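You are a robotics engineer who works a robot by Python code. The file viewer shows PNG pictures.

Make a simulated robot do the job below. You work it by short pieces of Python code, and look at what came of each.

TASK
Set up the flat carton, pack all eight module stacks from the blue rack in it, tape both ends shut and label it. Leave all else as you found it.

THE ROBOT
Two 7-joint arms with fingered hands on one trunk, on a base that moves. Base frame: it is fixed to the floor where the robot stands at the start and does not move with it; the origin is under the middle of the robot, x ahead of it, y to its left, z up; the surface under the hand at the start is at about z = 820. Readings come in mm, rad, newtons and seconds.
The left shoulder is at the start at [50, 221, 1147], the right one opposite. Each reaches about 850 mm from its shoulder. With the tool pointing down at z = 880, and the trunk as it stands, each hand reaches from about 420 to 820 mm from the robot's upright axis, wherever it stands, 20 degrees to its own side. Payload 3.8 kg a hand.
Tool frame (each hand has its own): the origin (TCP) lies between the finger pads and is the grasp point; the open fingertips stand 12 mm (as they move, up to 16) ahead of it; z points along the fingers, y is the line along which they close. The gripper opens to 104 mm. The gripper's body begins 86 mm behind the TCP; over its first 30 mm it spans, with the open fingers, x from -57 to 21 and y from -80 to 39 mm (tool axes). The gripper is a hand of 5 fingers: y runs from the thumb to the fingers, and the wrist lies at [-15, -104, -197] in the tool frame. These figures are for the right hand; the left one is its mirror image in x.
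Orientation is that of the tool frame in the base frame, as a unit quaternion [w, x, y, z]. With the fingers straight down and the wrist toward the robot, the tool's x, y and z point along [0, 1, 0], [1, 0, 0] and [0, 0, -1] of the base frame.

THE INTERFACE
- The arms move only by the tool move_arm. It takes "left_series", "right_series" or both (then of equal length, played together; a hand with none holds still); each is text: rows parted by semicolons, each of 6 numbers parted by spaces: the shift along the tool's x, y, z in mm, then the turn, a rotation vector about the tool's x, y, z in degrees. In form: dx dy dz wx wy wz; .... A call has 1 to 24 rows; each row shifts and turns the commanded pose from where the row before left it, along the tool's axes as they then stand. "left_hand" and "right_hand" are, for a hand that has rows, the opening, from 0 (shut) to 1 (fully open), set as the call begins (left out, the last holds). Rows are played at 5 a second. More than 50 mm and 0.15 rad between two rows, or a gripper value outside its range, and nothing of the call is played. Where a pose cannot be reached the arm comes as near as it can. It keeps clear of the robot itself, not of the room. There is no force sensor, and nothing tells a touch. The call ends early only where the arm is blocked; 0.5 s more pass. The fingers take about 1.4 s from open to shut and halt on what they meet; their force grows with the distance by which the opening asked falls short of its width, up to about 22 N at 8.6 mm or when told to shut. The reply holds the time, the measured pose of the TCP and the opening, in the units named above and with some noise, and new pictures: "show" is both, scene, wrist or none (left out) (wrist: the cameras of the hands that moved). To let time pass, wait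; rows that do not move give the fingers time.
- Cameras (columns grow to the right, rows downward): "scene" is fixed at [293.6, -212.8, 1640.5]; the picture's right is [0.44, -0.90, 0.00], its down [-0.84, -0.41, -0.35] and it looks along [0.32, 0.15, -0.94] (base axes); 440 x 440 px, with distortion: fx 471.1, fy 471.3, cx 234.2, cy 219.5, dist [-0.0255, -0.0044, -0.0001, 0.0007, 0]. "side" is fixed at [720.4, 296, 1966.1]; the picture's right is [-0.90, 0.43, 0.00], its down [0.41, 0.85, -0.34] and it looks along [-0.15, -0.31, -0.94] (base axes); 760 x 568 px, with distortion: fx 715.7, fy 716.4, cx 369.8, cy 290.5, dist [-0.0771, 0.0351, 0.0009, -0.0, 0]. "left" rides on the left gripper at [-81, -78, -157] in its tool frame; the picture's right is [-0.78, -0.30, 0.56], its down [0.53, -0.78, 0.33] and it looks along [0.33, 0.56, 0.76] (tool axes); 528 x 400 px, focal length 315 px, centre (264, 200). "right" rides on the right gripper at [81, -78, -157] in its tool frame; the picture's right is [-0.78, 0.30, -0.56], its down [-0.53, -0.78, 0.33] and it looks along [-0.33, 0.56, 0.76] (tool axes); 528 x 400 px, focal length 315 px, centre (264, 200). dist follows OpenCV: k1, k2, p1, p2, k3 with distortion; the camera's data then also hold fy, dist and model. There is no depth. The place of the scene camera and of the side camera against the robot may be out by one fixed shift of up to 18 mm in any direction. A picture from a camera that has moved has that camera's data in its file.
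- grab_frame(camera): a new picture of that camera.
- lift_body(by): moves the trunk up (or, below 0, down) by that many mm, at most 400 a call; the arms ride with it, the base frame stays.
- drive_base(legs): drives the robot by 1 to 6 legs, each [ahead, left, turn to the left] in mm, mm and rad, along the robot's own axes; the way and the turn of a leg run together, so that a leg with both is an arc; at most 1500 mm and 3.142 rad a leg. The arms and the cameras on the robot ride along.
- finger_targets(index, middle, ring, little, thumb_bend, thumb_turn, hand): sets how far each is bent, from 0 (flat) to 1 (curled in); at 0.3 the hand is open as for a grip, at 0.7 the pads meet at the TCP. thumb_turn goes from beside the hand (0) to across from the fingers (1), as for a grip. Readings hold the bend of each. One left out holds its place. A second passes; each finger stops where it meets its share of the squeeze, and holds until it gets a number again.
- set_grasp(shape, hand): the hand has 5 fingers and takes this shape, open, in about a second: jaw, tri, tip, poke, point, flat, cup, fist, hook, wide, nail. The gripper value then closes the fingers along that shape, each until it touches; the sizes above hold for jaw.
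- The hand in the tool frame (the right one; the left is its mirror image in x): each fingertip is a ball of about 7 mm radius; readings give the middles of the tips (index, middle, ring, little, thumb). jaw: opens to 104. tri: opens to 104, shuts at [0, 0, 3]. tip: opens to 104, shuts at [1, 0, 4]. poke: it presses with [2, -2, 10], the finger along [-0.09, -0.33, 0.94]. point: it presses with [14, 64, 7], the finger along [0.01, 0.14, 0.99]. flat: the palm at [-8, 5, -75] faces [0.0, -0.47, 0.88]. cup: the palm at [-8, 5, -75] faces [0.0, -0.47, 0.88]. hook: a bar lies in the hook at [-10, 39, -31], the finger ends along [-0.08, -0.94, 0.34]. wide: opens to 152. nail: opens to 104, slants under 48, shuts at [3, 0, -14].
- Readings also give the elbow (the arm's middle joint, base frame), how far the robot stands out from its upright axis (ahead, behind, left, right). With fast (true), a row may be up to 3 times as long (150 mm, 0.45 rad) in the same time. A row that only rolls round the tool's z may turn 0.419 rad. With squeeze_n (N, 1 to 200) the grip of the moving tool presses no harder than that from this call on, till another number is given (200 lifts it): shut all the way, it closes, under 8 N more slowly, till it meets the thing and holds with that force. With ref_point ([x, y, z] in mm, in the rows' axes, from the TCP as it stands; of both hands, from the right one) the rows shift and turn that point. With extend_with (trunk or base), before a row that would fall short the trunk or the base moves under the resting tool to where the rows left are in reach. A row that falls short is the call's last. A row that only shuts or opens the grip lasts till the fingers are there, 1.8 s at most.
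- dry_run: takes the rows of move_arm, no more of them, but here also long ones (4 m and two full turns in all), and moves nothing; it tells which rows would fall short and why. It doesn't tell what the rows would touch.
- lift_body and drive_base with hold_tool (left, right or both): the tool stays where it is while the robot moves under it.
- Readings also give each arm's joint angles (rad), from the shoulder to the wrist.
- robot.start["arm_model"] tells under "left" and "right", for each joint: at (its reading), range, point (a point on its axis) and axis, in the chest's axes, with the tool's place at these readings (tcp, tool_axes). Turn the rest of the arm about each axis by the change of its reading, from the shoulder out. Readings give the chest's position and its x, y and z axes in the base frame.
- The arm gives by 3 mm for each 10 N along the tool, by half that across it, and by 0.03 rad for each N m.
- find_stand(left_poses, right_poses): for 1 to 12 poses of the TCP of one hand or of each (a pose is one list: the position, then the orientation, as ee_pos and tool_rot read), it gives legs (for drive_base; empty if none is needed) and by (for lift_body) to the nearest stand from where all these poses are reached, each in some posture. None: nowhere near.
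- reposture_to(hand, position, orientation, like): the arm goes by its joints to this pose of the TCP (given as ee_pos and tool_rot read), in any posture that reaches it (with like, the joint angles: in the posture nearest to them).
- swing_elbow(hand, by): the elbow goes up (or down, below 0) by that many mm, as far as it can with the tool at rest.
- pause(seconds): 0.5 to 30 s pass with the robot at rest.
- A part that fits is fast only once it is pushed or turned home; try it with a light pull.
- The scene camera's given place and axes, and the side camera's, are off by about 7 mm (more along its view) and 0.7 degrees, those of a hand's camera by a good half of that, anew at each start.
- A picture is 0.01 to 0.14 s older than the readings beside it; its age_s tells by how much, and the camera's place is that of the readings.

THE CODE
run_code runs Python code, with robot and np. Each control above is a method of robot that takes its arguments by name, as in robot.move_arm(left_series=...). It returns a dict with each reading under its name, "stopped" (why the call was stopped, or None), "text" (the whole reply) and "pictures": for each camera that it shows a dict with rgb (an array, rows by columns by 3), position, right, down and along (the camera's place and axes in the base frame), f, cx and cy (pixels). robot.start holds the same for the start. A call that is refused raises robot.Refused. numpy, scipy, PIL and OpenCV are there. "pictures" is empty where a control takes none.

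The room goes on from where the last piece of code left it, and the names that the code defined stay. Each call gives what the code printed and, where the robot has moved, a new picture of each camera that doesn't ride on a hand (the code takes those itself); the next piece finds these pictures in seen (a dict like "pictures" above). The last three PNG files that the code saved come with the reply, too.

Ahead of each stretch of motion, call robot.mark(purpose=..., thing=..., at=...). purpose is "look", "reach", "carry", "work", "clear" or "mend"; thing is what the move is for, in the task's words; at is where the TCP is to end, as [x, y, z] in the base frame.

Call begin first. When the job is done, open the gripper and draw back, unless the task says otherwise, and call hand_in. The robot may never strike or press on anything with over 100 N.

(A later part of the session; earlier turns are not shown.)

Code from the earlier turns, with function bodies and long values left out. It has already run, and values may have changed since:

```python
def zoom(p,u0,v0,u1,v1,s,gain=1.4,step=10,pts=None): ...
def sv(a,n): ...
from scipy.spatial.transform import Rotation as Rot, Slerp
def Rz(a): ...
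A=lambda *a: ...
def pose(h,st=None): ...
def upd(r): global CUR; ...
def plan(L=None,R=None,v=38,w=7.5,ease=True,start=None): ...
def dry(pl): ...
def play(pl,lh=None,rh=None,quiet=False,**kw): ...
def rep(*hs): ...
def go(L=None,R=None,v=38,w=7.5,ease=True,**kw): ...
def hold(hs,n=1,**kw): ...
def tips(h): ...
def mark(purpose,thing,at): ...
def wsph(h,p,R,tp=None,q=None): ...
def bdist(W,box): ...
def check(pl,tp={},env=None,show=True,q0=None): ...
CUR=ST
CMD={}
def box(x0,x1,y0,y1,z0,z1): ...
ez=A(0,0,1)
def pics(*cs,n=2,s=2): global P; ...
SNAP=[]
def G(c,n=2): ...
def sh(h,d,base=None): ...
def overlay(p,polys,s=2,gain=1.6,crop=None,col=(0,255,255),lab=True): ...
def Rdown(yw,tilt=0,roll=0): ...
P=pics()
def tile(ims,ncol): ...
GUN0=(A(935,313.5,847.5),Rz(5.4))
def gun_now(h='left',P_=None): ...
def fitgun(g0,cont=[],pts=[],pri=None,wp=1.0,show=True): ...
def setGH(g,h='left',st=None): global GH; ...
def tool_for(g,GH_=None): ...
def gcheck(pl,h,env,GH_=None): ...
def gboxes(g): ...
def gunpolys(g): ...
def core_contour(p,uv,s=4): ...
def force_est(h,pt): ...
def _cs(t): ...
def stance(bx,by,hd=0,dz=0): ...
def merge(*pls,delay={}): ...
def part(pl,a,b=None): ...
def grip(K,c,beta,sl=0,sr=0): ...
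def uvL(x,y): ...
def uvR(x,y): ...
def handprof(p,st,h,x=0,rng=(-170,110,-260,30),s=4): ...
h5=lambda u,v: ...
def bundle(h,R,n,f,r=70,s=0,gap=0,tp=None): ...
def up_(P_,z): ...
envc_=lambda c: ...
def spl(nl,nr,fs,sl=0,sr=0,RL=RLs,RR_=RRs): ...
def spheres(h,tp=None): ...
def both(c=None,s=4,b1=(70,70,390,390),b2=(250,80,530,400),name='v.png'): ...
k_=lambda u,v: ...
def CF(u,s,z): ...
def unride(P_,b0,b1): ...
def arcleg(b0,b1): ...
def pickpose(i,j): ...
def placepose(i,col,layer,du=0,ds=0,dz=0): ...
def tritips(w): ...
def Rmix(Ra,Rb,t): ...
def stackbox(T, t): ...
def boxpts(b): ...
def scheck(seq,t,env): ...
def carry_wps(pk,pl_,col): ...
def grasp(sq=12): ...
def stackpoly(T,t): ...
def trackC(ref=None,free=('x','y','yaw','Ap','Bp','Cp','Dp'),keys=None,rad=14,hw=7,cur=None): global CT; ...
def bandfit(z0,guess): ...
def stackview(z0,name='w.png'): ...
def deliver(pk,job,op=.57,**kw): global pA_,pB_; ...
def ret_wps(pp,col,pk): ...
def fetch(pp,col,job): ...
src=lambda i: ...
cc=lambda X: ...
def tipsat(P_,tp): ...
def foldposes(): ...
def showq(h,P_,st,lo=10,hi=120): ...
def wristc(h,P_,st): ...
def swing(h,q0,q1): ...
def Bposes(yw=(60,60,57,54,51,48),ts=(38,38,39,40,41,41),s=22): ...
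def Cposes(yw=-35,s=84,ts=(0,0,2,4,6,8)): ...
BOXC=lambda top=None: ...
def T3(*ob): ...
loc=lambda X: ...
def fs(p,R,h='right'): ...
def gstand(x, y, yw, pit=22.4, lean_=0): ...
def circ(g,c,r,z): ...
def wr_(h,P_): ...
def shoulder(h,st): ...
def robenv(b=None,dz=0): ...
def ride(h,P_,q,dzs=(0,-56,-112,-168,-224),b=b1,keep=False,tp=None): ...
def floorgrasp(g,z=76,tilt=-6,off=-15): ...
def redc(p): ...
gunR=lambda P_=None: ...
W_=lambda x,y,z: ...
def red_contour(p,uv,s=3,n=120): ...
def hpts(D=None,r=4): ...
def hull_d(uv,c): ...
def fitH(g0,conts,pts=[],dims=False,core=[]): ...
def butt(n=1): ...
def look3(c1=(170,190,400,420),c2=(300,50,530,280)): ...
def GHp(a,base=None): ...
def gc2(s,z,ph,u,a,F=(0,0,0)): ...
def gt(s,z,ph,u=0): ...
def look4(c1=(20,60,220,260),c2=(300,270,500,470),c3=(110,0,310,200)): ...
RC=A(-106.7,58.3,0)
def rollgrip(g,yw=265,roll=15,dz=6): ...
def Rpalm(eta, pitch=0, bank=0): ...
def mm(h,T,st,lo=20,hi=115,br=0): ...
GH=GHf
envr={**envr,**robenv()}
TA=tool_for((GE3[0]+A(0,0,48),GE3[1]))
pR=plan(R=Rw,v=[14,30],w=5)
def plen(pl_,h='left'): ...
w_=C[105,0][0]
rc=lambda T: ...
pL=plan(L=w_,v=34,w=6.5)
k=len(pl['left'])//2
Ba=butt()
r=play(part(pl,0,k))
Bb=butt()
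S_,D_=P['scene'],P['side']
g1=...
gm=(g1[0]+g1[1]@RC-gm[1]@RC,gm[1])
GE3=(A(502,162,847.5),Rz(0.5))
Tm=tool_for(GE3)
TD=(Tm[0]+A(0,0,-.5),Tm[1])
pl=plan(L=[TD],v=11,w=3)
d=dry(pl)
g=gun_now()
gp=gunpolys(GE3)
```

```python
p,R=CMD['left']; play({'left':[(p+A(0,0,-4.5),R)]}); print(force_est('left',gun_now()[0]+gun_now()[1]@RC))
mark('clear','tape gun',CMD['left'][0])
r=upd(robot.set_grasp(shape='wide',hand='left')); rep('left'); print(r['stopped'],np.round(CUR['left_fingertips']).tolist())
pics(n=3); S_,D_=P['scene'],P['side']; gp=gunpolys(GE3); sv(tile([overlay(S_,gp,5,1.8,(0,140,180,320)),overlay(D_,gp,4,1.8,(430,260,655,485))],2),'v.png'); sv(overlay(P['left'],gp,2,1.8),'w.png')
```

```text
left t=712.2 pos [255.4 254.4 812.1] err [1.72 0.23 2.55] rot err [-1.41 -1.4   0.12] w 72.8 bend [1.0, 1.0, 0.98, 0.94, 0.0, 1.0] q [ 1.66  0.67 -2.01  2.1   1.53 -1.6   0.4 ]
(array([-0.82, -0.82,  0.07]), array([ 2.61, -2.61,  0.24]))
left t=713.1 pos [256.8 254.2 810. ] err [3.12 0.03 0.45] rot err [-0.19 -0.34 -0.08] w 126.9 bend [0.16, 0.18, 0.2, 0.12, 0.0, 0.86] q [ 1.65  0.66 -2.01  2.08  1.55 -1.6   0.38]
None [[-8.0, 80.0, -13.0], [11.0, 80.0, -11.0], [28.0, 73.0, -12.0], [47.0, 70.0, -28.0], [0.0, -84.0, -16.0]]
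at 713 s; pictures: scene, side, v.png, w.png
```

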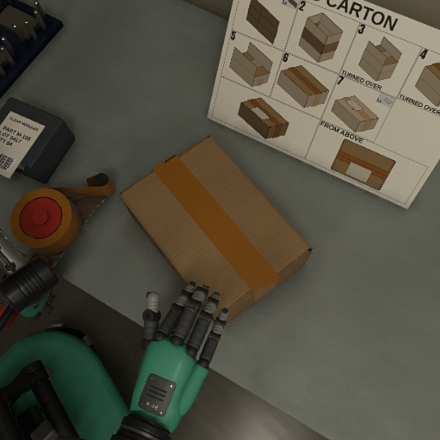

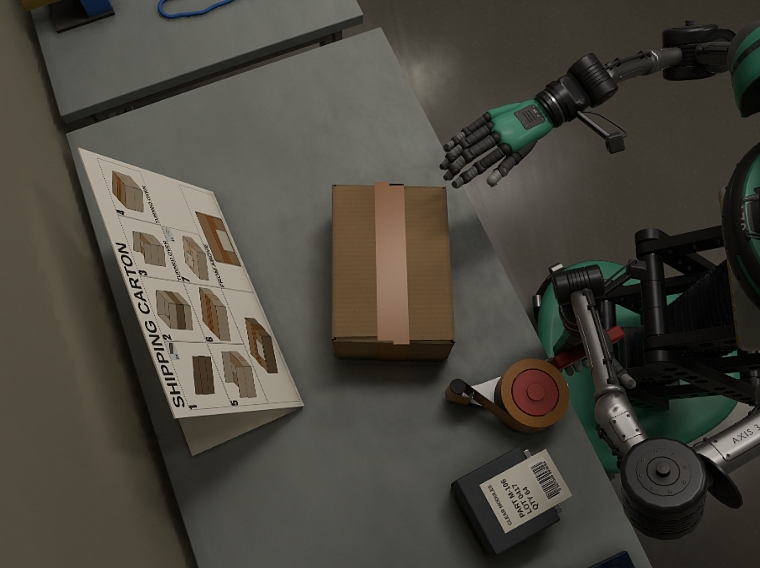

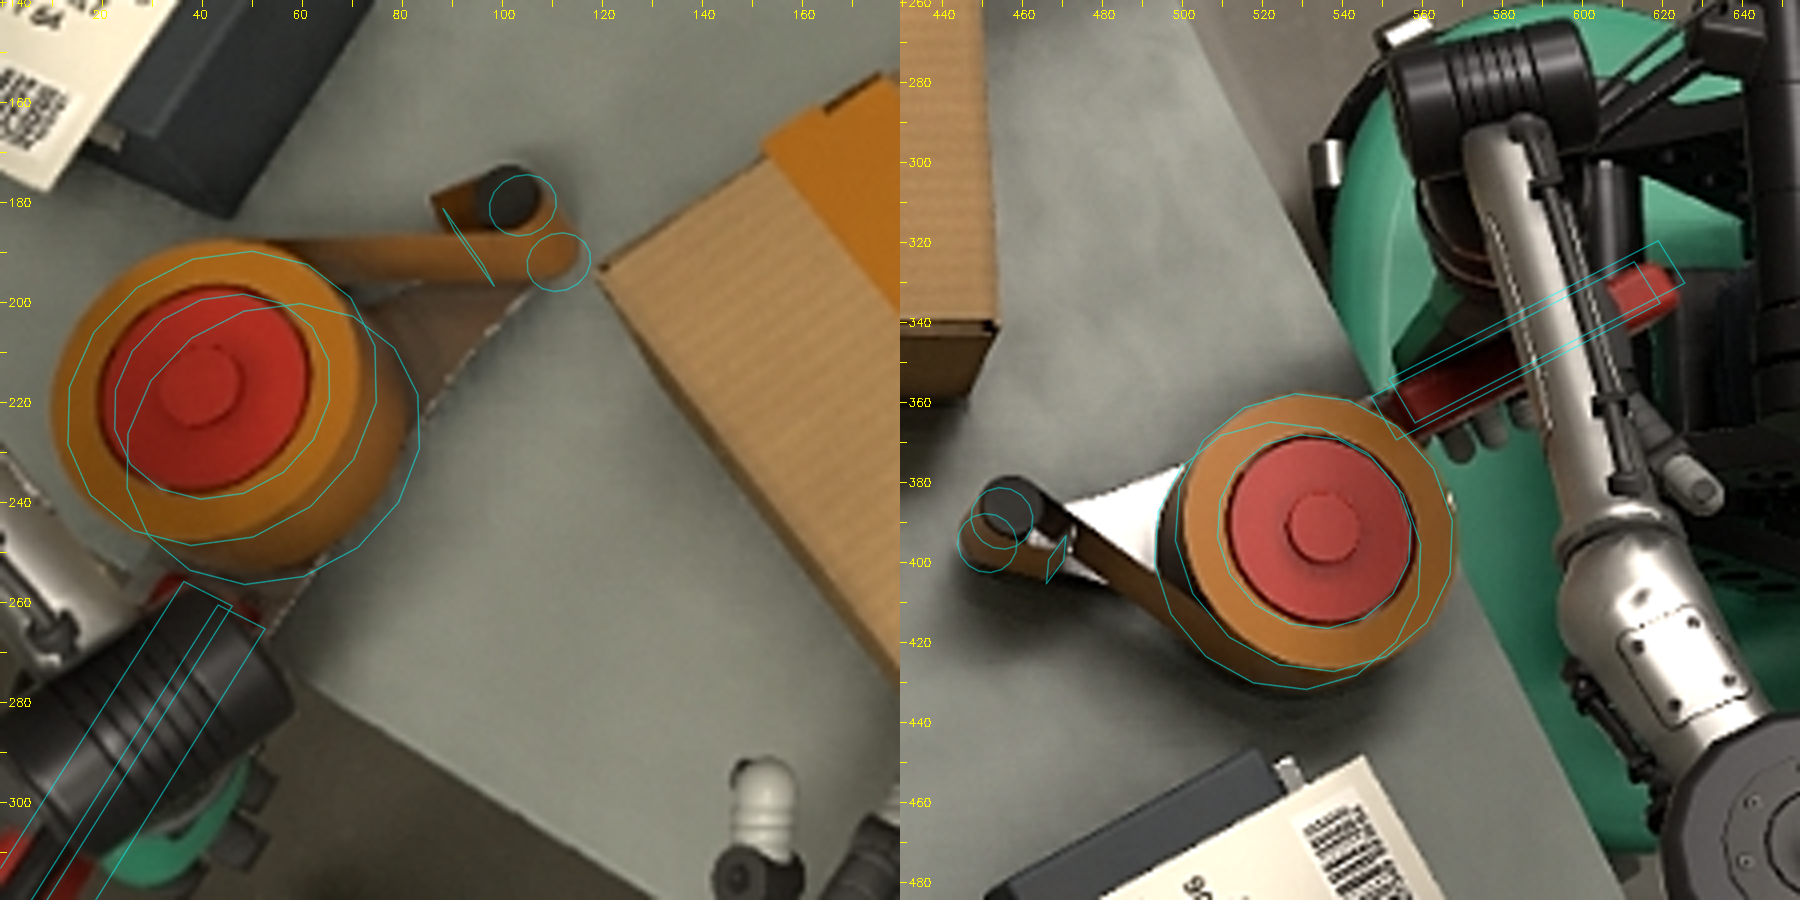

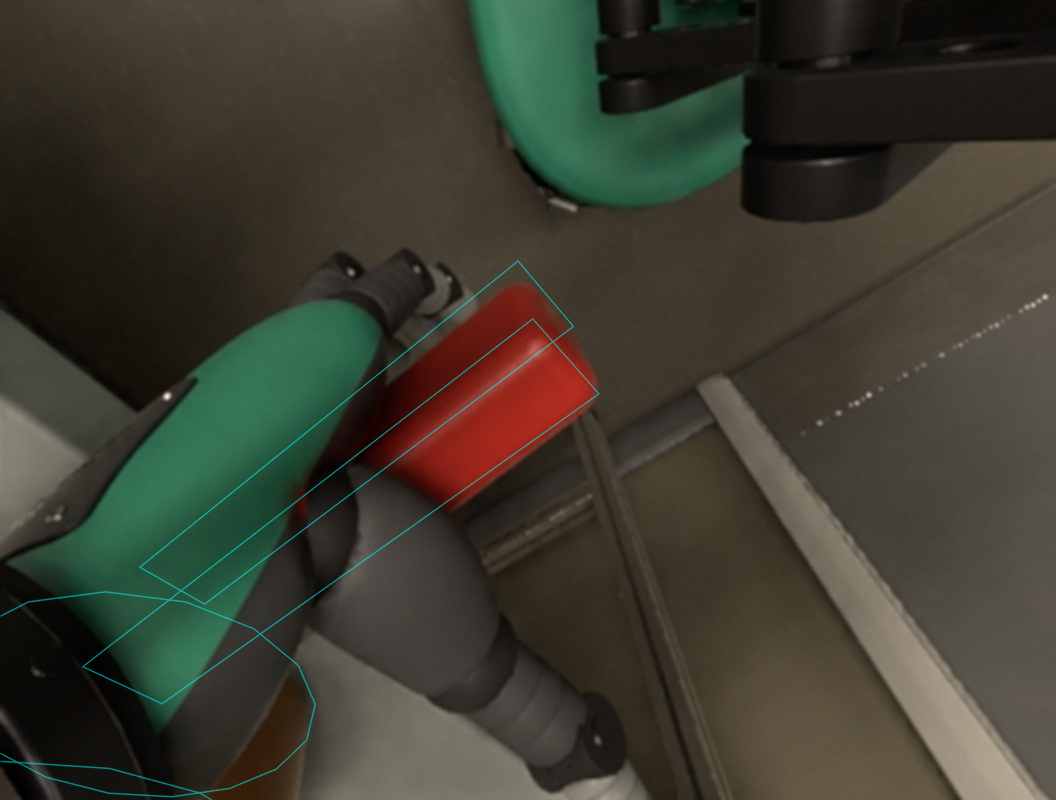

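```python
g2=fitgun(GE3,[(S_,core_contour(S_,(30,222))),(D_,core_contour(D_,(522,392)))],[(S_,A(0,0,26),101.3,178.6),(D_,A(0,0,26),456.3,386),(D_,A(-294,20,11),619,325)],wp=1.5)
print(g2[0],np.degrees(Rot.from_matrix(g2[1]).as_rotvec()),g2[0]+g2[1]@RC)
# compare with the earlier picture of the gun lying free at the same spot
for i in range(96,116):
    st,Ps=SNAP[i]; print(i,round(st['time_s']),end='; ')
S0,D0=SNAP[104][1]['scene'],SNAP[104][1]['side']
sv(tile([zoom(S0,0,160,130,290,7,1.8),zoom(S_,0,160,130,290,7,1.8),zoom(D0,435,310,635,445,4.5,1.8),zoom(D_,435,310,635,445,4.5,1.8)],2),'v.png')
```

```text
gun fit cost 6.66 roller [500.8 160.4 863. ] turn (gun axes) [-2.3 -3.3 -1.4]
[500.83 160.39 863.03] [-2.29 -3.3  -0.93] [395.33 220.24 854.55]
96 354; 97 362; 98 372; 99 382; 100 397; 101 413; 102 428; 103 445; 104 460; 105 476; 106 489; 107 498; 108 502; 109 510; 110 516; 111 517; 112 522; 113 522; 114 524; 115 525;
at 713 s; pictures: v.png
```

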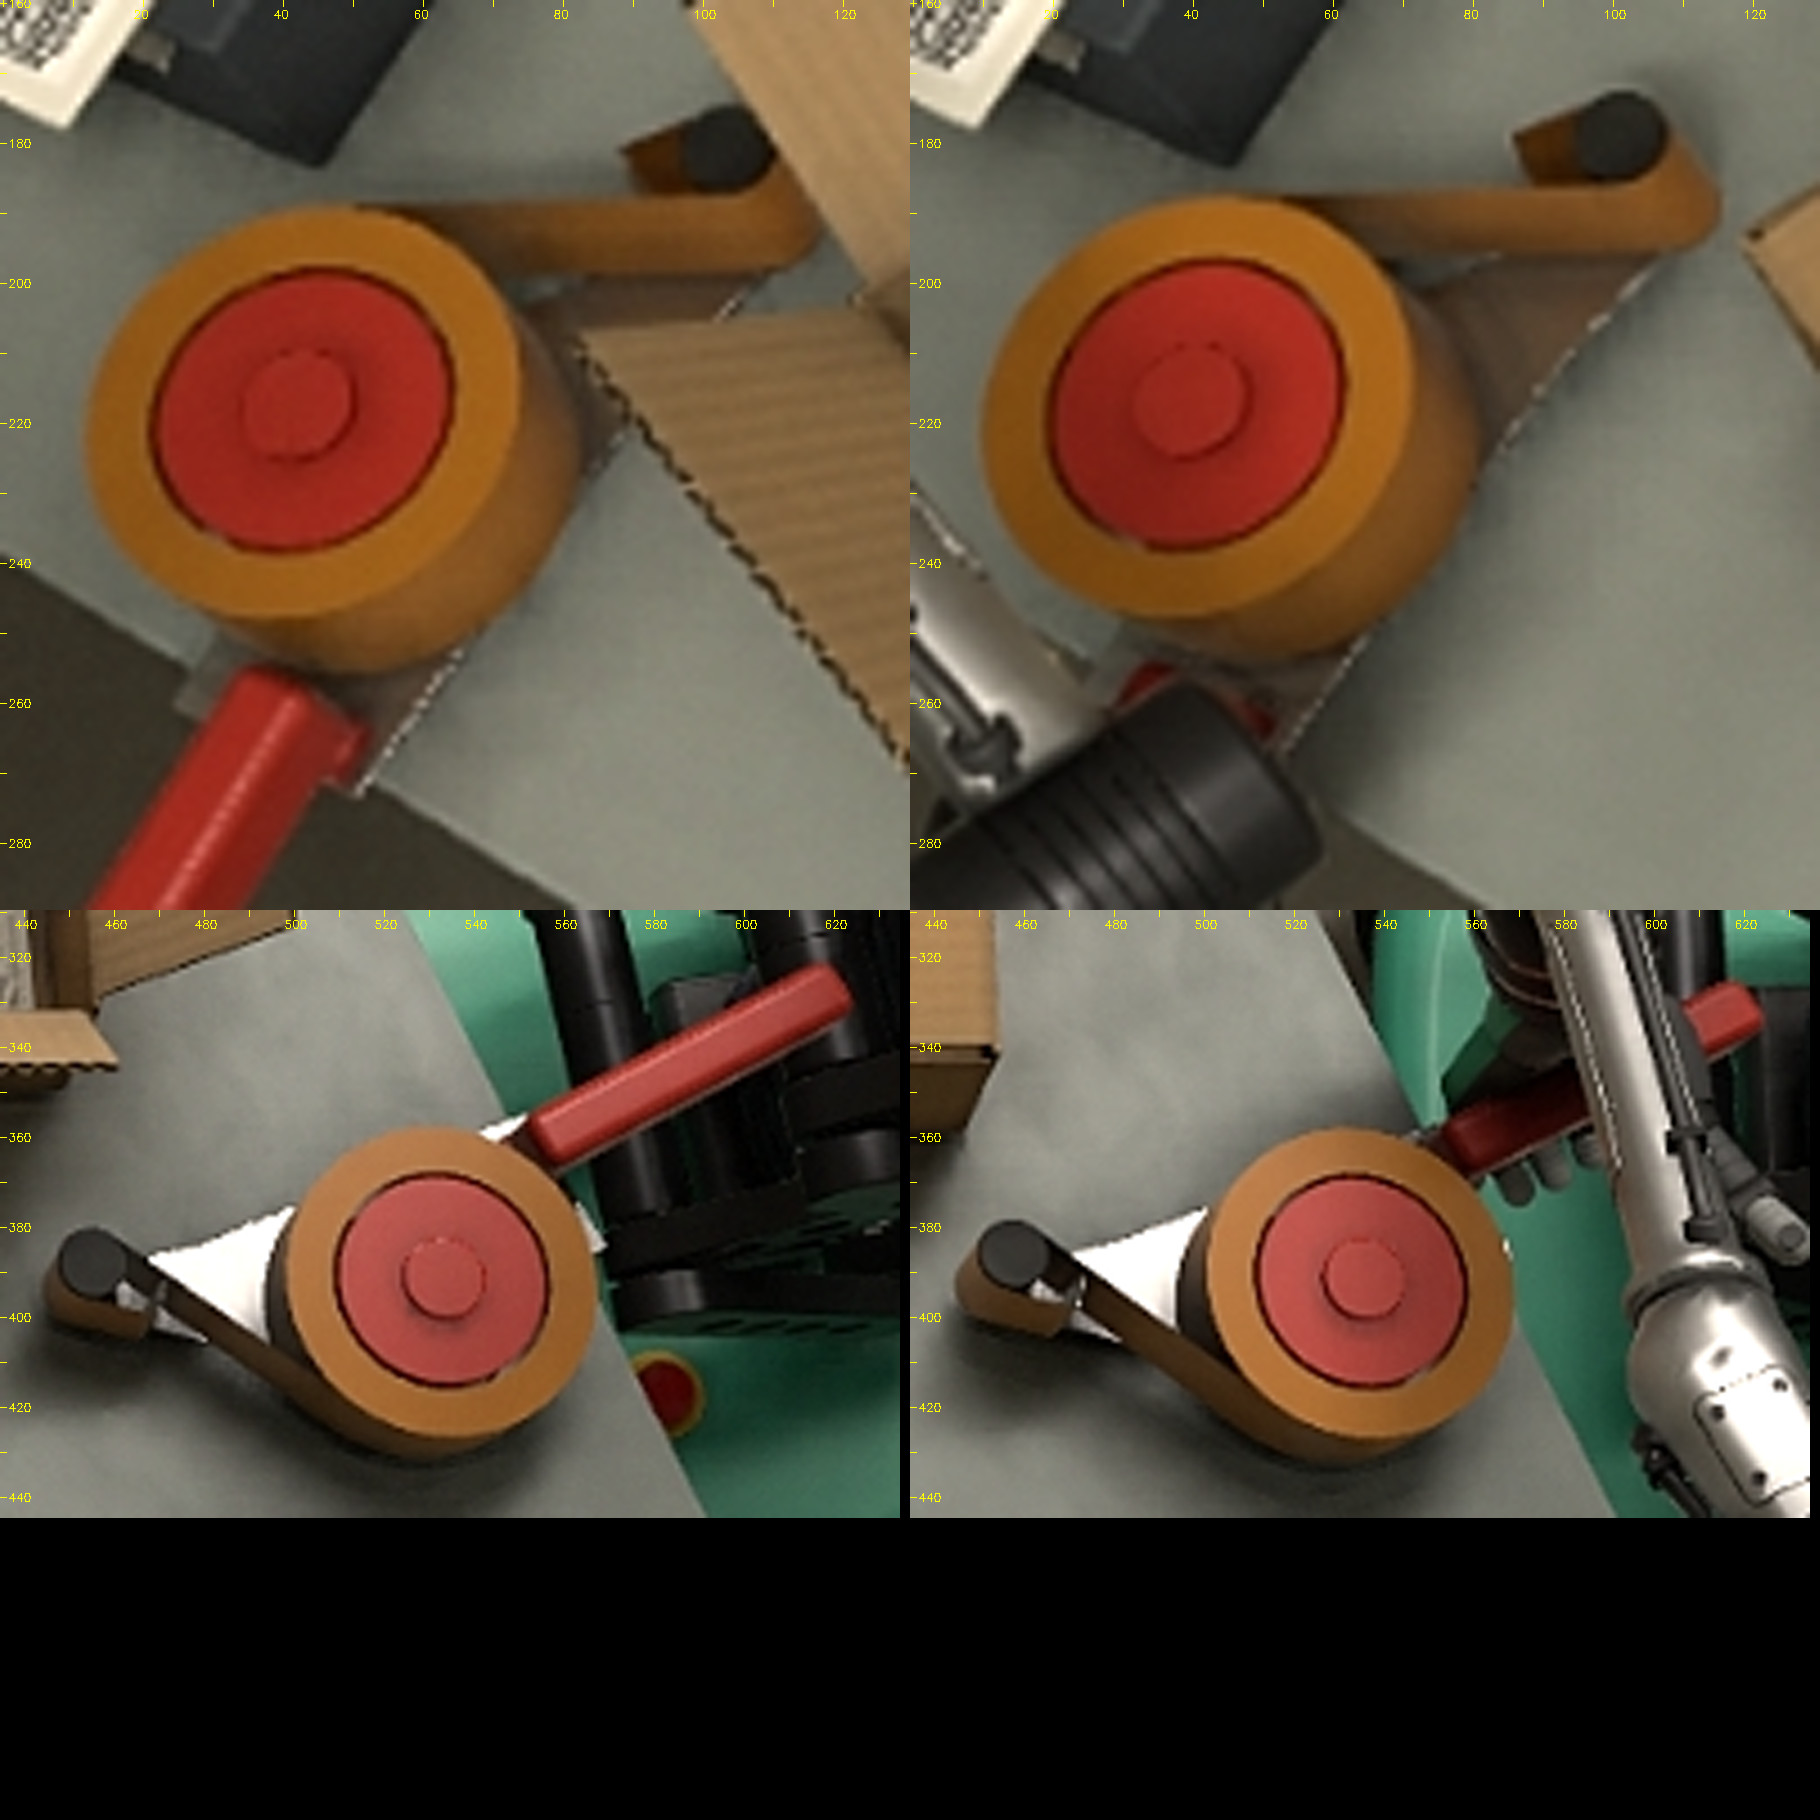

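```python
GE3=(A(503,161,847.5),Rz(-1.0))
def rollgrip(g,yw=262,roll=9,dz=10):
    gy=np.degrees(np.arctan2(g[1][1,0],g[1][0,0])); R=Rdown(gy+yw,0,roll); return (g[0]+g[1]@(RC+A(0,0,dz))-R[:,0]*5,R)
GR=rollgrip(GE3); showq('left',GR,CUR)
tpX=np.array([[-8,87,-17],[11,87,-15],[28,84,-19],[47,72,-29],[0,-84,-16.]])
p,R=CMD['left']; hc=GE3[0]+GE3[1]@A(-245,28,-2); print('handle in tool',R.T@(hc-p))
def hp(t,y,z,dx=0):
    Rt=Rmix(R,GR[1],t); return (hc+A(dx,0,0)-Rt@A(0,y,z),Rt)
Lw=[hp(.08,2,-45),hp(.35,0,-5),hp(.7,0,36,22),(GR[0]+A(-28,-2,44),Rmix(R,GR[1],.96)),(GR[0]+A(0,0,30),GR[1])]
pl=plan(L=Lw,v=[14,26,30,30,16],w=7); envg={**{k:v for k,v in envr.items() if k!='disp'},'dispb':box(460,572,282,400,820,894),**gboxes(GE3)}; envg['ghandle']=(GE3[0]+GE3[1]@A(-232,28,-2),GE3[1],A(65,10,15))
o=check(pl,tp={'left':tpX},env=envg); print(dry(pl)); print(np.array(o['left'])[::3].round(2))
for k,w in enumerate(pl['left']):
    W,N=wsph('left',*w,tpX); print(k,w[0].round(),[(n,round(bdist(W,envg[n]).min()),N[bdist(W,envg[n]).argmin()]) for n in ('ghandle','groll','table','label')])
for st in (stance(85,235,-28.8),stance(70,240,-28.8),stance(100,240,-28.8)):
    showq('left',rollgrip(GUN0),st); showq('left',(rollgrip(GUN0)[0]+ez*40,rollgrip(GUN0)[1]),st)
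```

```text
br0 m0.24 psi 15 [0.07, 0.37, 0.2, 2.28, 0.99, -1.75, -0.95] | br1 m0.24 psi 15 [0.07, 0.37, 0.2, 2.28, -2.15, 1.75, 2.2]
handle in tool [  0.16  -7.65 -70.47]
left 15 rows, ik err 14.7 q [ 1.73  1.57 -1.8   2.31  1.66 -0.78 -0.64] {'table': (9, 'finger', 1), 'label': (14, 'ttip', 14), 'ghandle': (0, 'thumb', 0), 'groll': (22, 'palm', 0), 'gplate': (11, 'finger', 0)}
hand-hand 126 at row 2
every row is in reach
[[ 1.66  0.66 -2.    2.1   1.55 -1.59  0.38]
 [ 1.7   0.73 -1.91  2.21  1.48 -1.48  0.37]
 [ 1.74  0.95 -1.83  2.4   1.35 -1.29  0.3 ]
 [ 1.77  1.33 -1.79  2.47  1.37 -1.03 -0.04]
 [ 1.76  1.57 -1.79  2.37  1.62 -0.84 -0.54]]
0 [255. 248. 815.] [('ghandle', 0, 'thumb'), ('groll', 22, 'palm'), ('table', 9, 'finger'), ('label', 157, 'ttip')]
1 [257. 237. 822.] [('ghandle', 10, 'palm'), ('groll', 25, 'palm'), ('table', 9, 'finger'), ('label', 158, 'ttip')]
2 [257. 225. 829.] [('ghandle', 21, 'palm'), ('groll', 31, 'palm'), ('table', 10, 'finger'), ('label', 159, 'ttip')]
3 [258. 210. 834.] [('ghandle', 35, 'palm'), ('groll', 41, 'palm'), ('table', 12, 'finger'), ('label', 160, 'ttip')]
4 [259. 197. 841.] [('ghandle', 45, 'thumb'), ('groll', 49, 'finger'), ('table', 13, 'tip'), ('label', 161, 'ttip')]
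5 [261. 191. 850.] [('ghandle', 52, 'thumb'), ('groll', 56, 'finger'), ('table', 15, 'tip'), ('label', 159, 'ttip')]
6 [265. 186. 862.] [('ghandle', 61, 'thumb'), ('groll', 66, 'finger'), ('table', 28, 'tip'), ('label', 154, 'ttip')]
7 [272. 182. 873.] [('ghandle', 69, 'ttip'), ('groll', 69, 'tip'), ('table', 41, 'tip'), ('label', 148, 'ttip')]
8 [283. 183. 883.] [('ghandle', 75, 'ttip'), ('groll', 64, 'ttip'), ('table', 55, 'tip'), ('label', 134, 'ttip')]
9 [308. 195. 891.] [('ghandle', 72, 'tip'), ('groll', 50, 'ttip'), ('table', 62, 'tip'), ('label', 106, 'ttip')]
10 [334. 207. 896.] [('ghandle', 65, 'tip'), ('groll', 44, 'ttip'), ('table', 72, 'tip'), ('label', 79, 'ttip')]
11 [360. 219. 900.] [('ghandle', 62, 'tip'), ('groll', 43, 'tip'), ('table', 83, 'tip'), ('label', 52, 'ttip')]
12 [376. 221. 900.] [('ghandle', 64, 'tip'), ('groll', 43, 'tip'), ('table', 86, 'tip'), ('label', 35, 'ttip')]
13 [390. 222. 894.] [('ghandle', 65, 'tip'), ('groll', 38, 'tip'), ('table', 81, 'tip'), ('label', 19, 'ttip')]
14 [392. 222. 887.] [('ghandle', 62, 'tip'), ('groll', 34, 'tip'), ('table', 75, 'ttip'), ('label', 14, 'ttip')]
    br0 m0.46 psi 24 [0.93, 0.78, -0.17, 0.91, 1.29, -1.52, -1.47] | br1 m0.46 psi 24 [0.93, 0.78, -0.17, 0.91, -1.85, 1.52, 1.67]
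    br0 m0.51 psi 36 [1.03, 0.91, -0.41, 0.96, 1.5, -1.49, -1.39] | br1 m0.51 psi 36 [1.03, 0.91, -0.41, 0.96, -1.64, 1.49, 1.75]
    br0 m0.32 psi 12 [1.03, 0.67, -0.05, 0.77, 1.1, -1.57, -1.55] | br1 m0.32 psi 12 [1.03, 0.67, -0.05, 0.77, -2.04, 1.57, 1.59]
    br0 m0.37 psi 12 [1.07, 0.7, -0.07, 0.82, 1.11, -1.63, -1.49] | br1 m0.37 psi 12 [1.07, 0.7, -0.07, 0.82, -2.03, 1.63, 1.66]
    br0 m0.59 psi 39 [0.88, 0.92, -0.37, 1.04, 1.52, -1.41, -1.39] | br1 m0.59 psi 39 [0.88, 0.92, -0.37, 1.04, -1.63, 1.41, 1.75]
    br0 m0.63 psi 51 [1.05, 1.05, -0.66, 1.08, 1.72, -1.36, -1.34] | br1 m0.63 psi 51 [1.05, 1.05, -0.66, 1.08, -1.42, 1.36, 1.8]
at 713 s; pictures: scene, side
```

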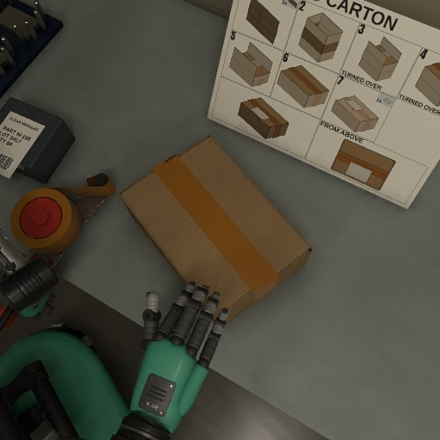

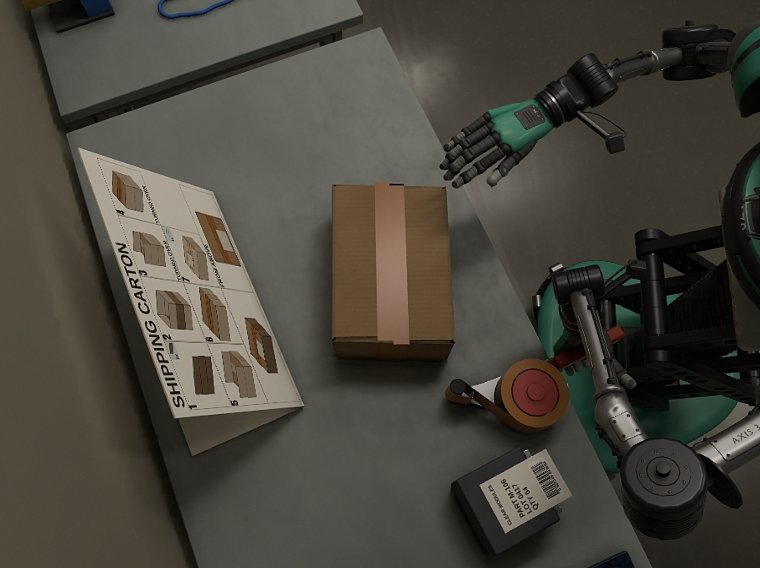

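```python
GR=rollgrip(GE3,265,7); tpX=np.array([[-8,78,-10],[11,78,-8],[28,76,-12],[47,68,-26],[0,-76,-9.]])
best_=[]
for t2,t3,t4 in ((.2,.4,.75),(.25,.5,.8),(.3,.55,.85)):
  for z2,z3 in ((10,40),(20,50)):
    for dx3 in (25,45):
      Lw=[hp(.05,2,-45),hp(t2,-2,z2-10),hp(t3,-6,z3,dx3),(GR[0]+A(-32,-14,36),Rmix(R,GR[1],t4)),(GR[0]+A(0,0,27),GR[1])]
      pl=plan(L=Lw,v=[14,26,30,30,18],w=7); o=check(pl,tp={'left':tpX},env=envg,show=False); q=np.array(o['left'])
      cl={n:min(bdist(wsph('left',*w,tpX)[0],envg[n]).min() for w in pl['left'][2:]) for n in ('ghandle','groll','table','label')}
      print(t2,t3,t4,z2,z3,dx3,len(q),'q4 %.2f'%q[:,3].max(),{k:round(v) for k,v in cl.items()})
```

```text
0.2 0.4 0.75 10 40 25 13 q4 2.32 {'ghandle': 27, 'groll': 22, 'table': 7, 'label': 17}
0.2 0.4 0.75 10 40 45 13 q4 2.32 {'ghandle': 27, 'groll': 22, 'table': 0, 'label': 17}
0.2 0.4 0.75 20 50 25 13 q4 2.32 {'ghandle': 29, 'groll': 22, 'table': 8, 'label': 17}
0.2 0.4 0.75 20 50 45 13 q4 2.32 {'ghandle': 28, 'groll': 22, 'table': 6, 'label': 17}
0.25 0.5 0.8 10 40 25 13 q4 2.35 {'ghandle': 25, 'groll': 22, 'table': 9, 'label': 17}
0.25 0.5 0.8 10 40 45 13 q4 2.34 {'ghandle': 23, 'groll': 22, 'table': 8, 'label': 17}
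0.25 0.5 0.8 20 50 25 13 q4 2.35 {'ghandle': 28, 'groll': 22, 'table': 9, 'label': 17}
0.25 0.5 0.8 20 50 45 13 q4 2.34 {'ghandle': 25, 'groll': 22, 'table': 9, 'label': 17}
0.3 0.55 0.85 10 40 25 13 q4 2.38 {'ghandle': 23, 'groll': 22, 'table': 9, 'label': 17}
0.3 0.55 0.85 10 40 45 13 q4 2.36 {'ghandle': 22, 'groll': 22, 'table': 9, 'label': 17}
0.3 0.55 0.85 20 50 25 14 q4 2.38 {'ghandle': 21, 'groll': 22, 'table': 8, 'label': 17}
0.3 0.55 0.85 20 50 45 13 q4 2.36 {'ghandle': 23, 'groll': 22, 'table': 9, 'label': 17}
at 713 s; pictures: none, as the robot has not moved
```

```python
Lw=[hp(.05,2,-45),hp(.25,-2,10),hp(.5,-6,50,25),(GR[0]+A(-32,-14,36),Rmix(R,GR[1],.8)),(GR[0]+A(0,0,27),GR[1])]
pl=plan(L=Lw,v=[11,24,28,28,16],w=6.5); d=dry(pl); print(d,len(pl['left'])); assert 'every' in d
mark('reach','tape gun',GR[0]); play(pl,lh=0.92); print(CUR['left_elbow'],np.round(CUR['left_fingertips']).tolist())
pics(n=3); S_,D_,L_=P['scene'],P['side'],P['left']; gp=gunpolys(GE3); sv(tile([overlay(S_,gp,5,1.8,(0,140,180,320)),overlay(D_,gp,4,1.8,(430,260,655,485))],2),'v.png'); sv(overlay(L_,gp,3,1.8),'w.png')
```

```text
every row is in reach 15
left t=716.8 pos [394.6 221.  883.3] err [ 2.2  -0.67 -0.59] rot err [0.14 0.1  0.04] w 140.9 bend [0.19, 0.2, 0.17, 0.09, 0.0, 1.0] q [ 1.64  1.55 -1.73  2.29  1.65 -0.78 -0.57]
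[266.8, 625.2, 1140.7] [[-7.0, 76.0, -9.0], [12.0, 77.0, -8.0], [28.0, 78.0, -10.0], [44.0, 71.0, -30.0], [0.0, -79.0, -10.0]]
at 717 s; pictures: scene, side, v.png, w.png
```

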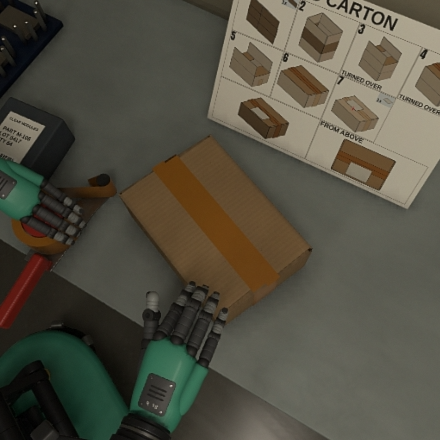

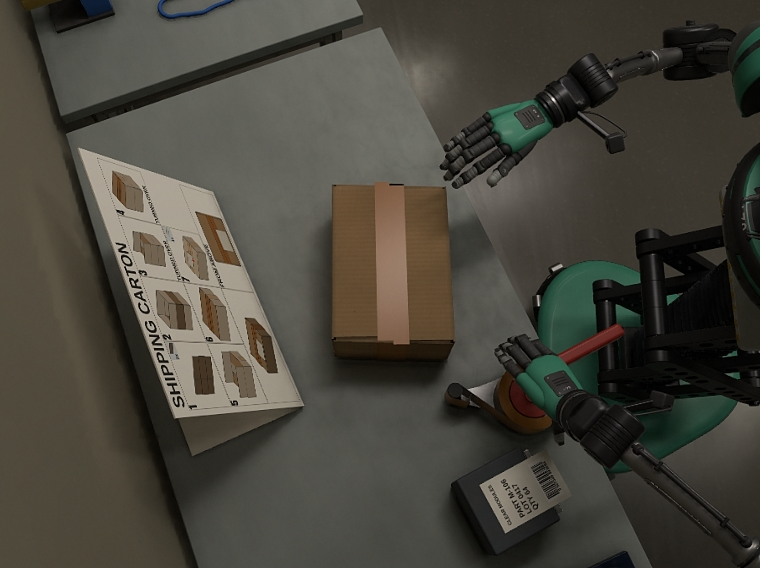

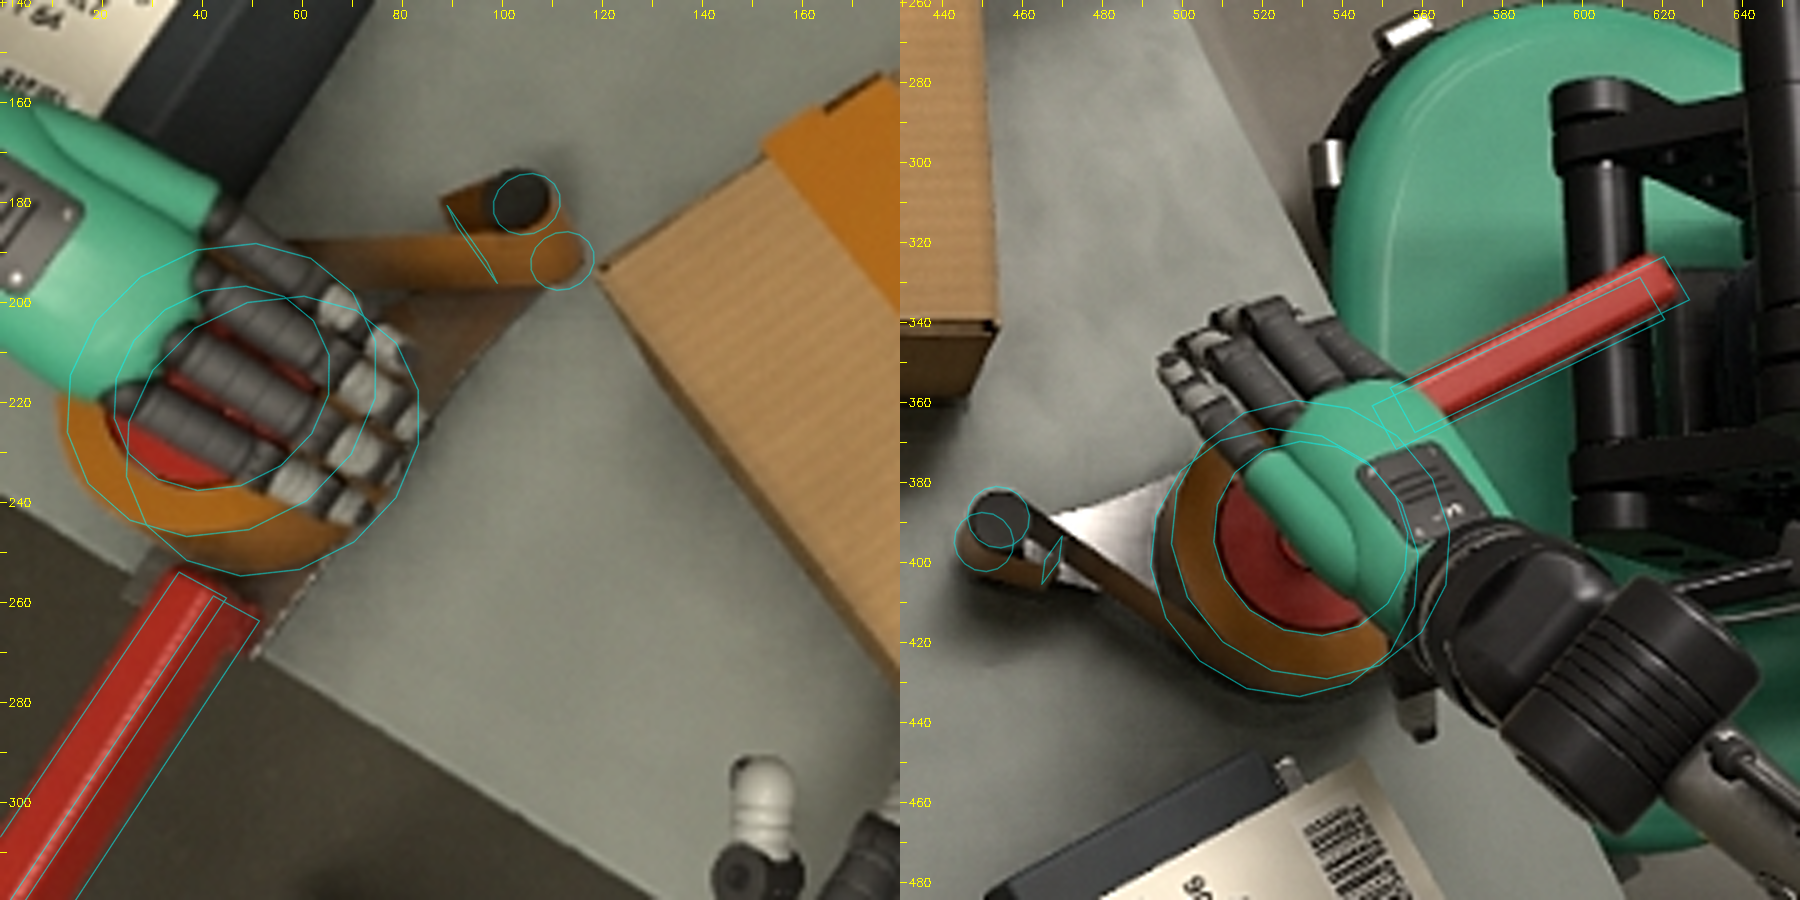

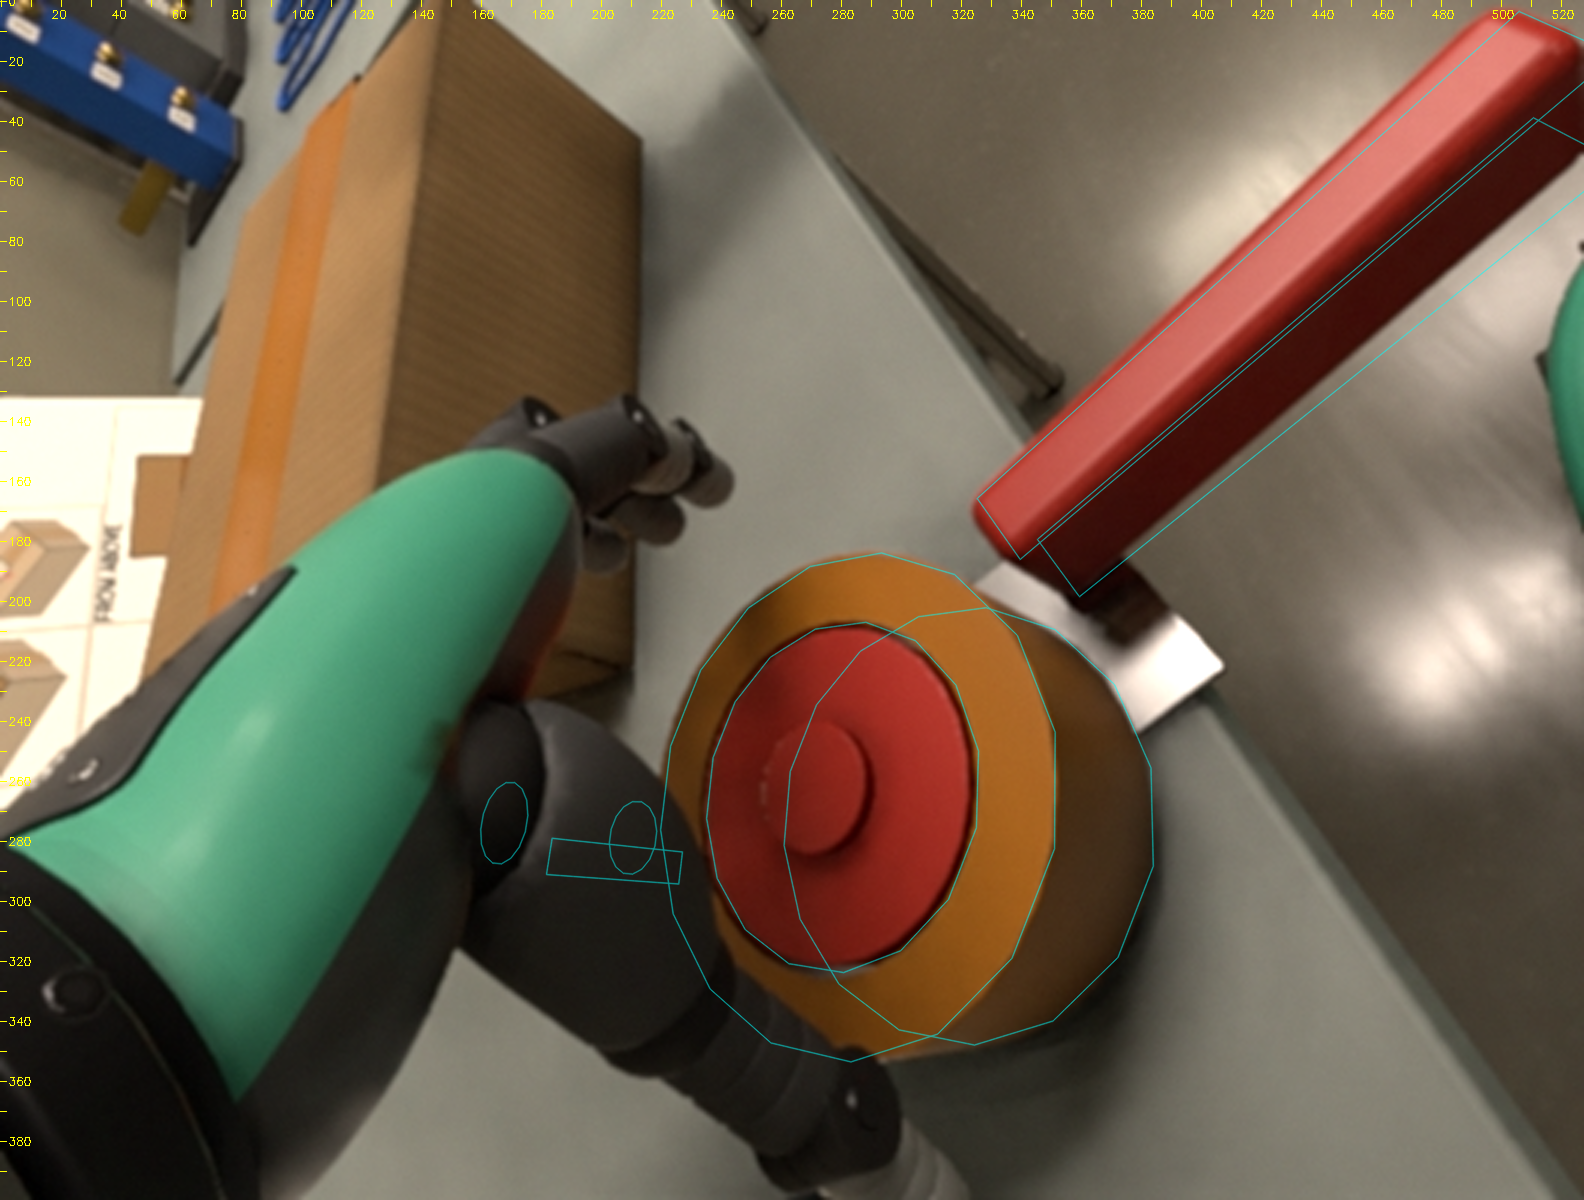

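```python
GR=rollgrip(GE3,265,7,11); GR=(GR[0]+A(-1.5,0,0),GR[1])
pl=plan(L=[GR],v=12); play(pl,lh=0.86)
hold(['left'],1,lh=0.52); print(np.round(CUR['left_fingertips']).tolist(),((tips('left')-GE3[0])@GE3[1]-RC).round().tolist())
pics(n=2); L_=P['left']; gp=gunpolys(GE3); sv(overlay(L_,gp,3,1.8),'w.png')
```

```text
left t=718.6 pos [391.7 221.4 859.9] err [ 0.8  -0.27  2.01] rot err [0.26 0.21 0.04] w 130.5 bend [0.22, 0.23, 0.21, 0.13, 0.0, 1.0] q [ 1.59  1.53 -1.76  2.27  1.59 -0.72 -0.57]
left t=719.7 pos [391.7 224.5 860.3] err [0.8  2.83 2.41] rot err [0.38 0.21 0.05] w 104.9 bend [0.29, 0.31, 0.33, 0.35, 0.33, 0.97] q [ 1.59  1.53 -1.75  2.27  1.59 -0.72 -0.57]
[[-7.0, 60.0, 1.0], [11.0, 57.0, 3.0], [28.0, 55.0, 0.0], [43.0, 52.0, -17.0], [0.0, -62.0, 1.0]] [[-18.0, -56.0, 10.0], [1.0, -54.0, 10.0], [17.0, -54.0, 15.0], [30.0, -53.0, 34.0], [0.0, 65.0, 13.0]]
at 720 s; pictures: scene, side, w.png
```

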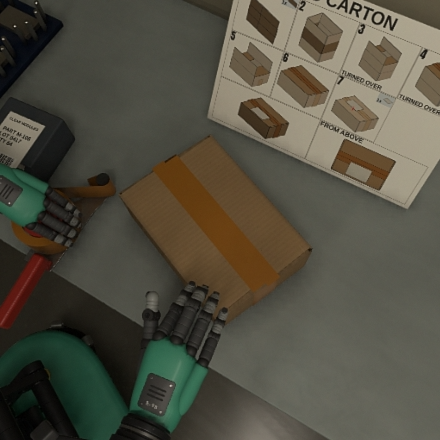

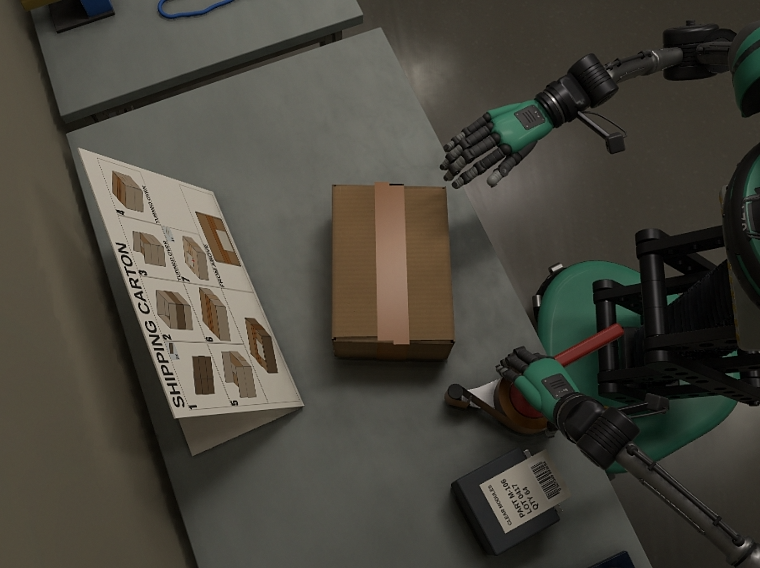

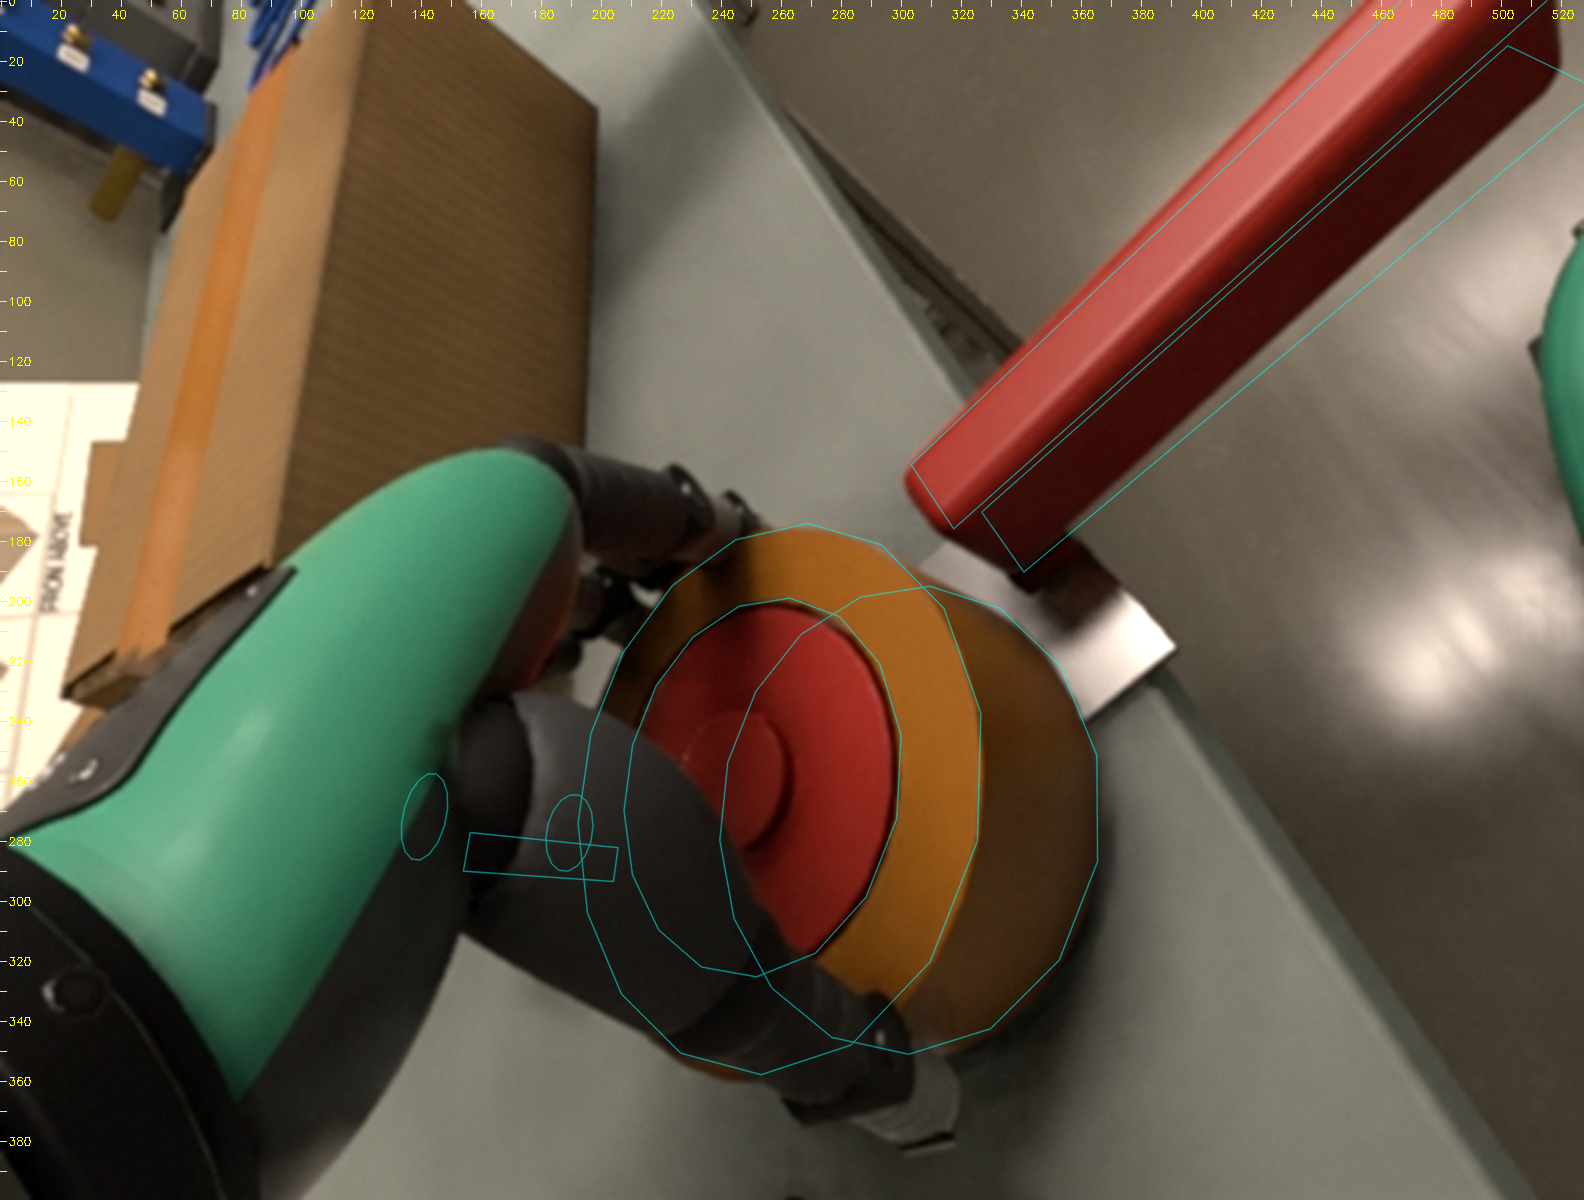

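```python
La=G('left',3)
GE3=(GE3[0]+A(0,2.5,0),GE3[1]); setGH(GE3); GHr=GH
mark('carry','tape gun',CMD['left'][0]+A(4,0,22))
go([sh('left',(4,0,22))],v=8); print(np.round(CUR['left_fingertips']).tolist())
Lb=G('left',3); gp=gunpolys(gun_now())
def redc(p):
    x=p['rgb'].astype(np.float32); m=np.clip((x[...,0]-2.2*x[...,1])/15,0,1); o=[]
    for (u0,v0,u1,v1) in ((215,190,310,330),(400,0,528,130)):
        a=m[v0:v1,u0:u1]; Y,X=np.mgrid[v0:v1,u0:u1]; o+= [(a*X).sum()/a.sum(),(a*Y).sum()/a.sum(),a.sum()]
    return np.round(o,1)
print(redc(La),redc(Lb))
sv(tile([overlay(La,{},2,1.8),overlay(Lb,gp,2,1.8)],2),'w.png')
```

```text
left t=720.9 pos [396.5 222.9 881. ] err [1.6  1.23 1.11] rot err [-0.11 -0.11  0.14] w 99.4 bend [0.32, 0.31, 0.34, 0.36, 0.34, 0.97] q [ 1.62  1.55 -1.71  2.29  1.64 -0.77 -0.57]
[[-8.0, 59.0, 2.0], [11.0, 57.0, 3.0], [28.0, 54.0, -0.0], [42.0, 52.0, -16.0], [0.0, -60.0, 1.0]]
[ 261.9  252.  6333.2  455.8   57.3 5458.4] [ 261.7  251.4 6413.3  455.    56.3 5346.2]
at 721 s; pictures: scene, side
```

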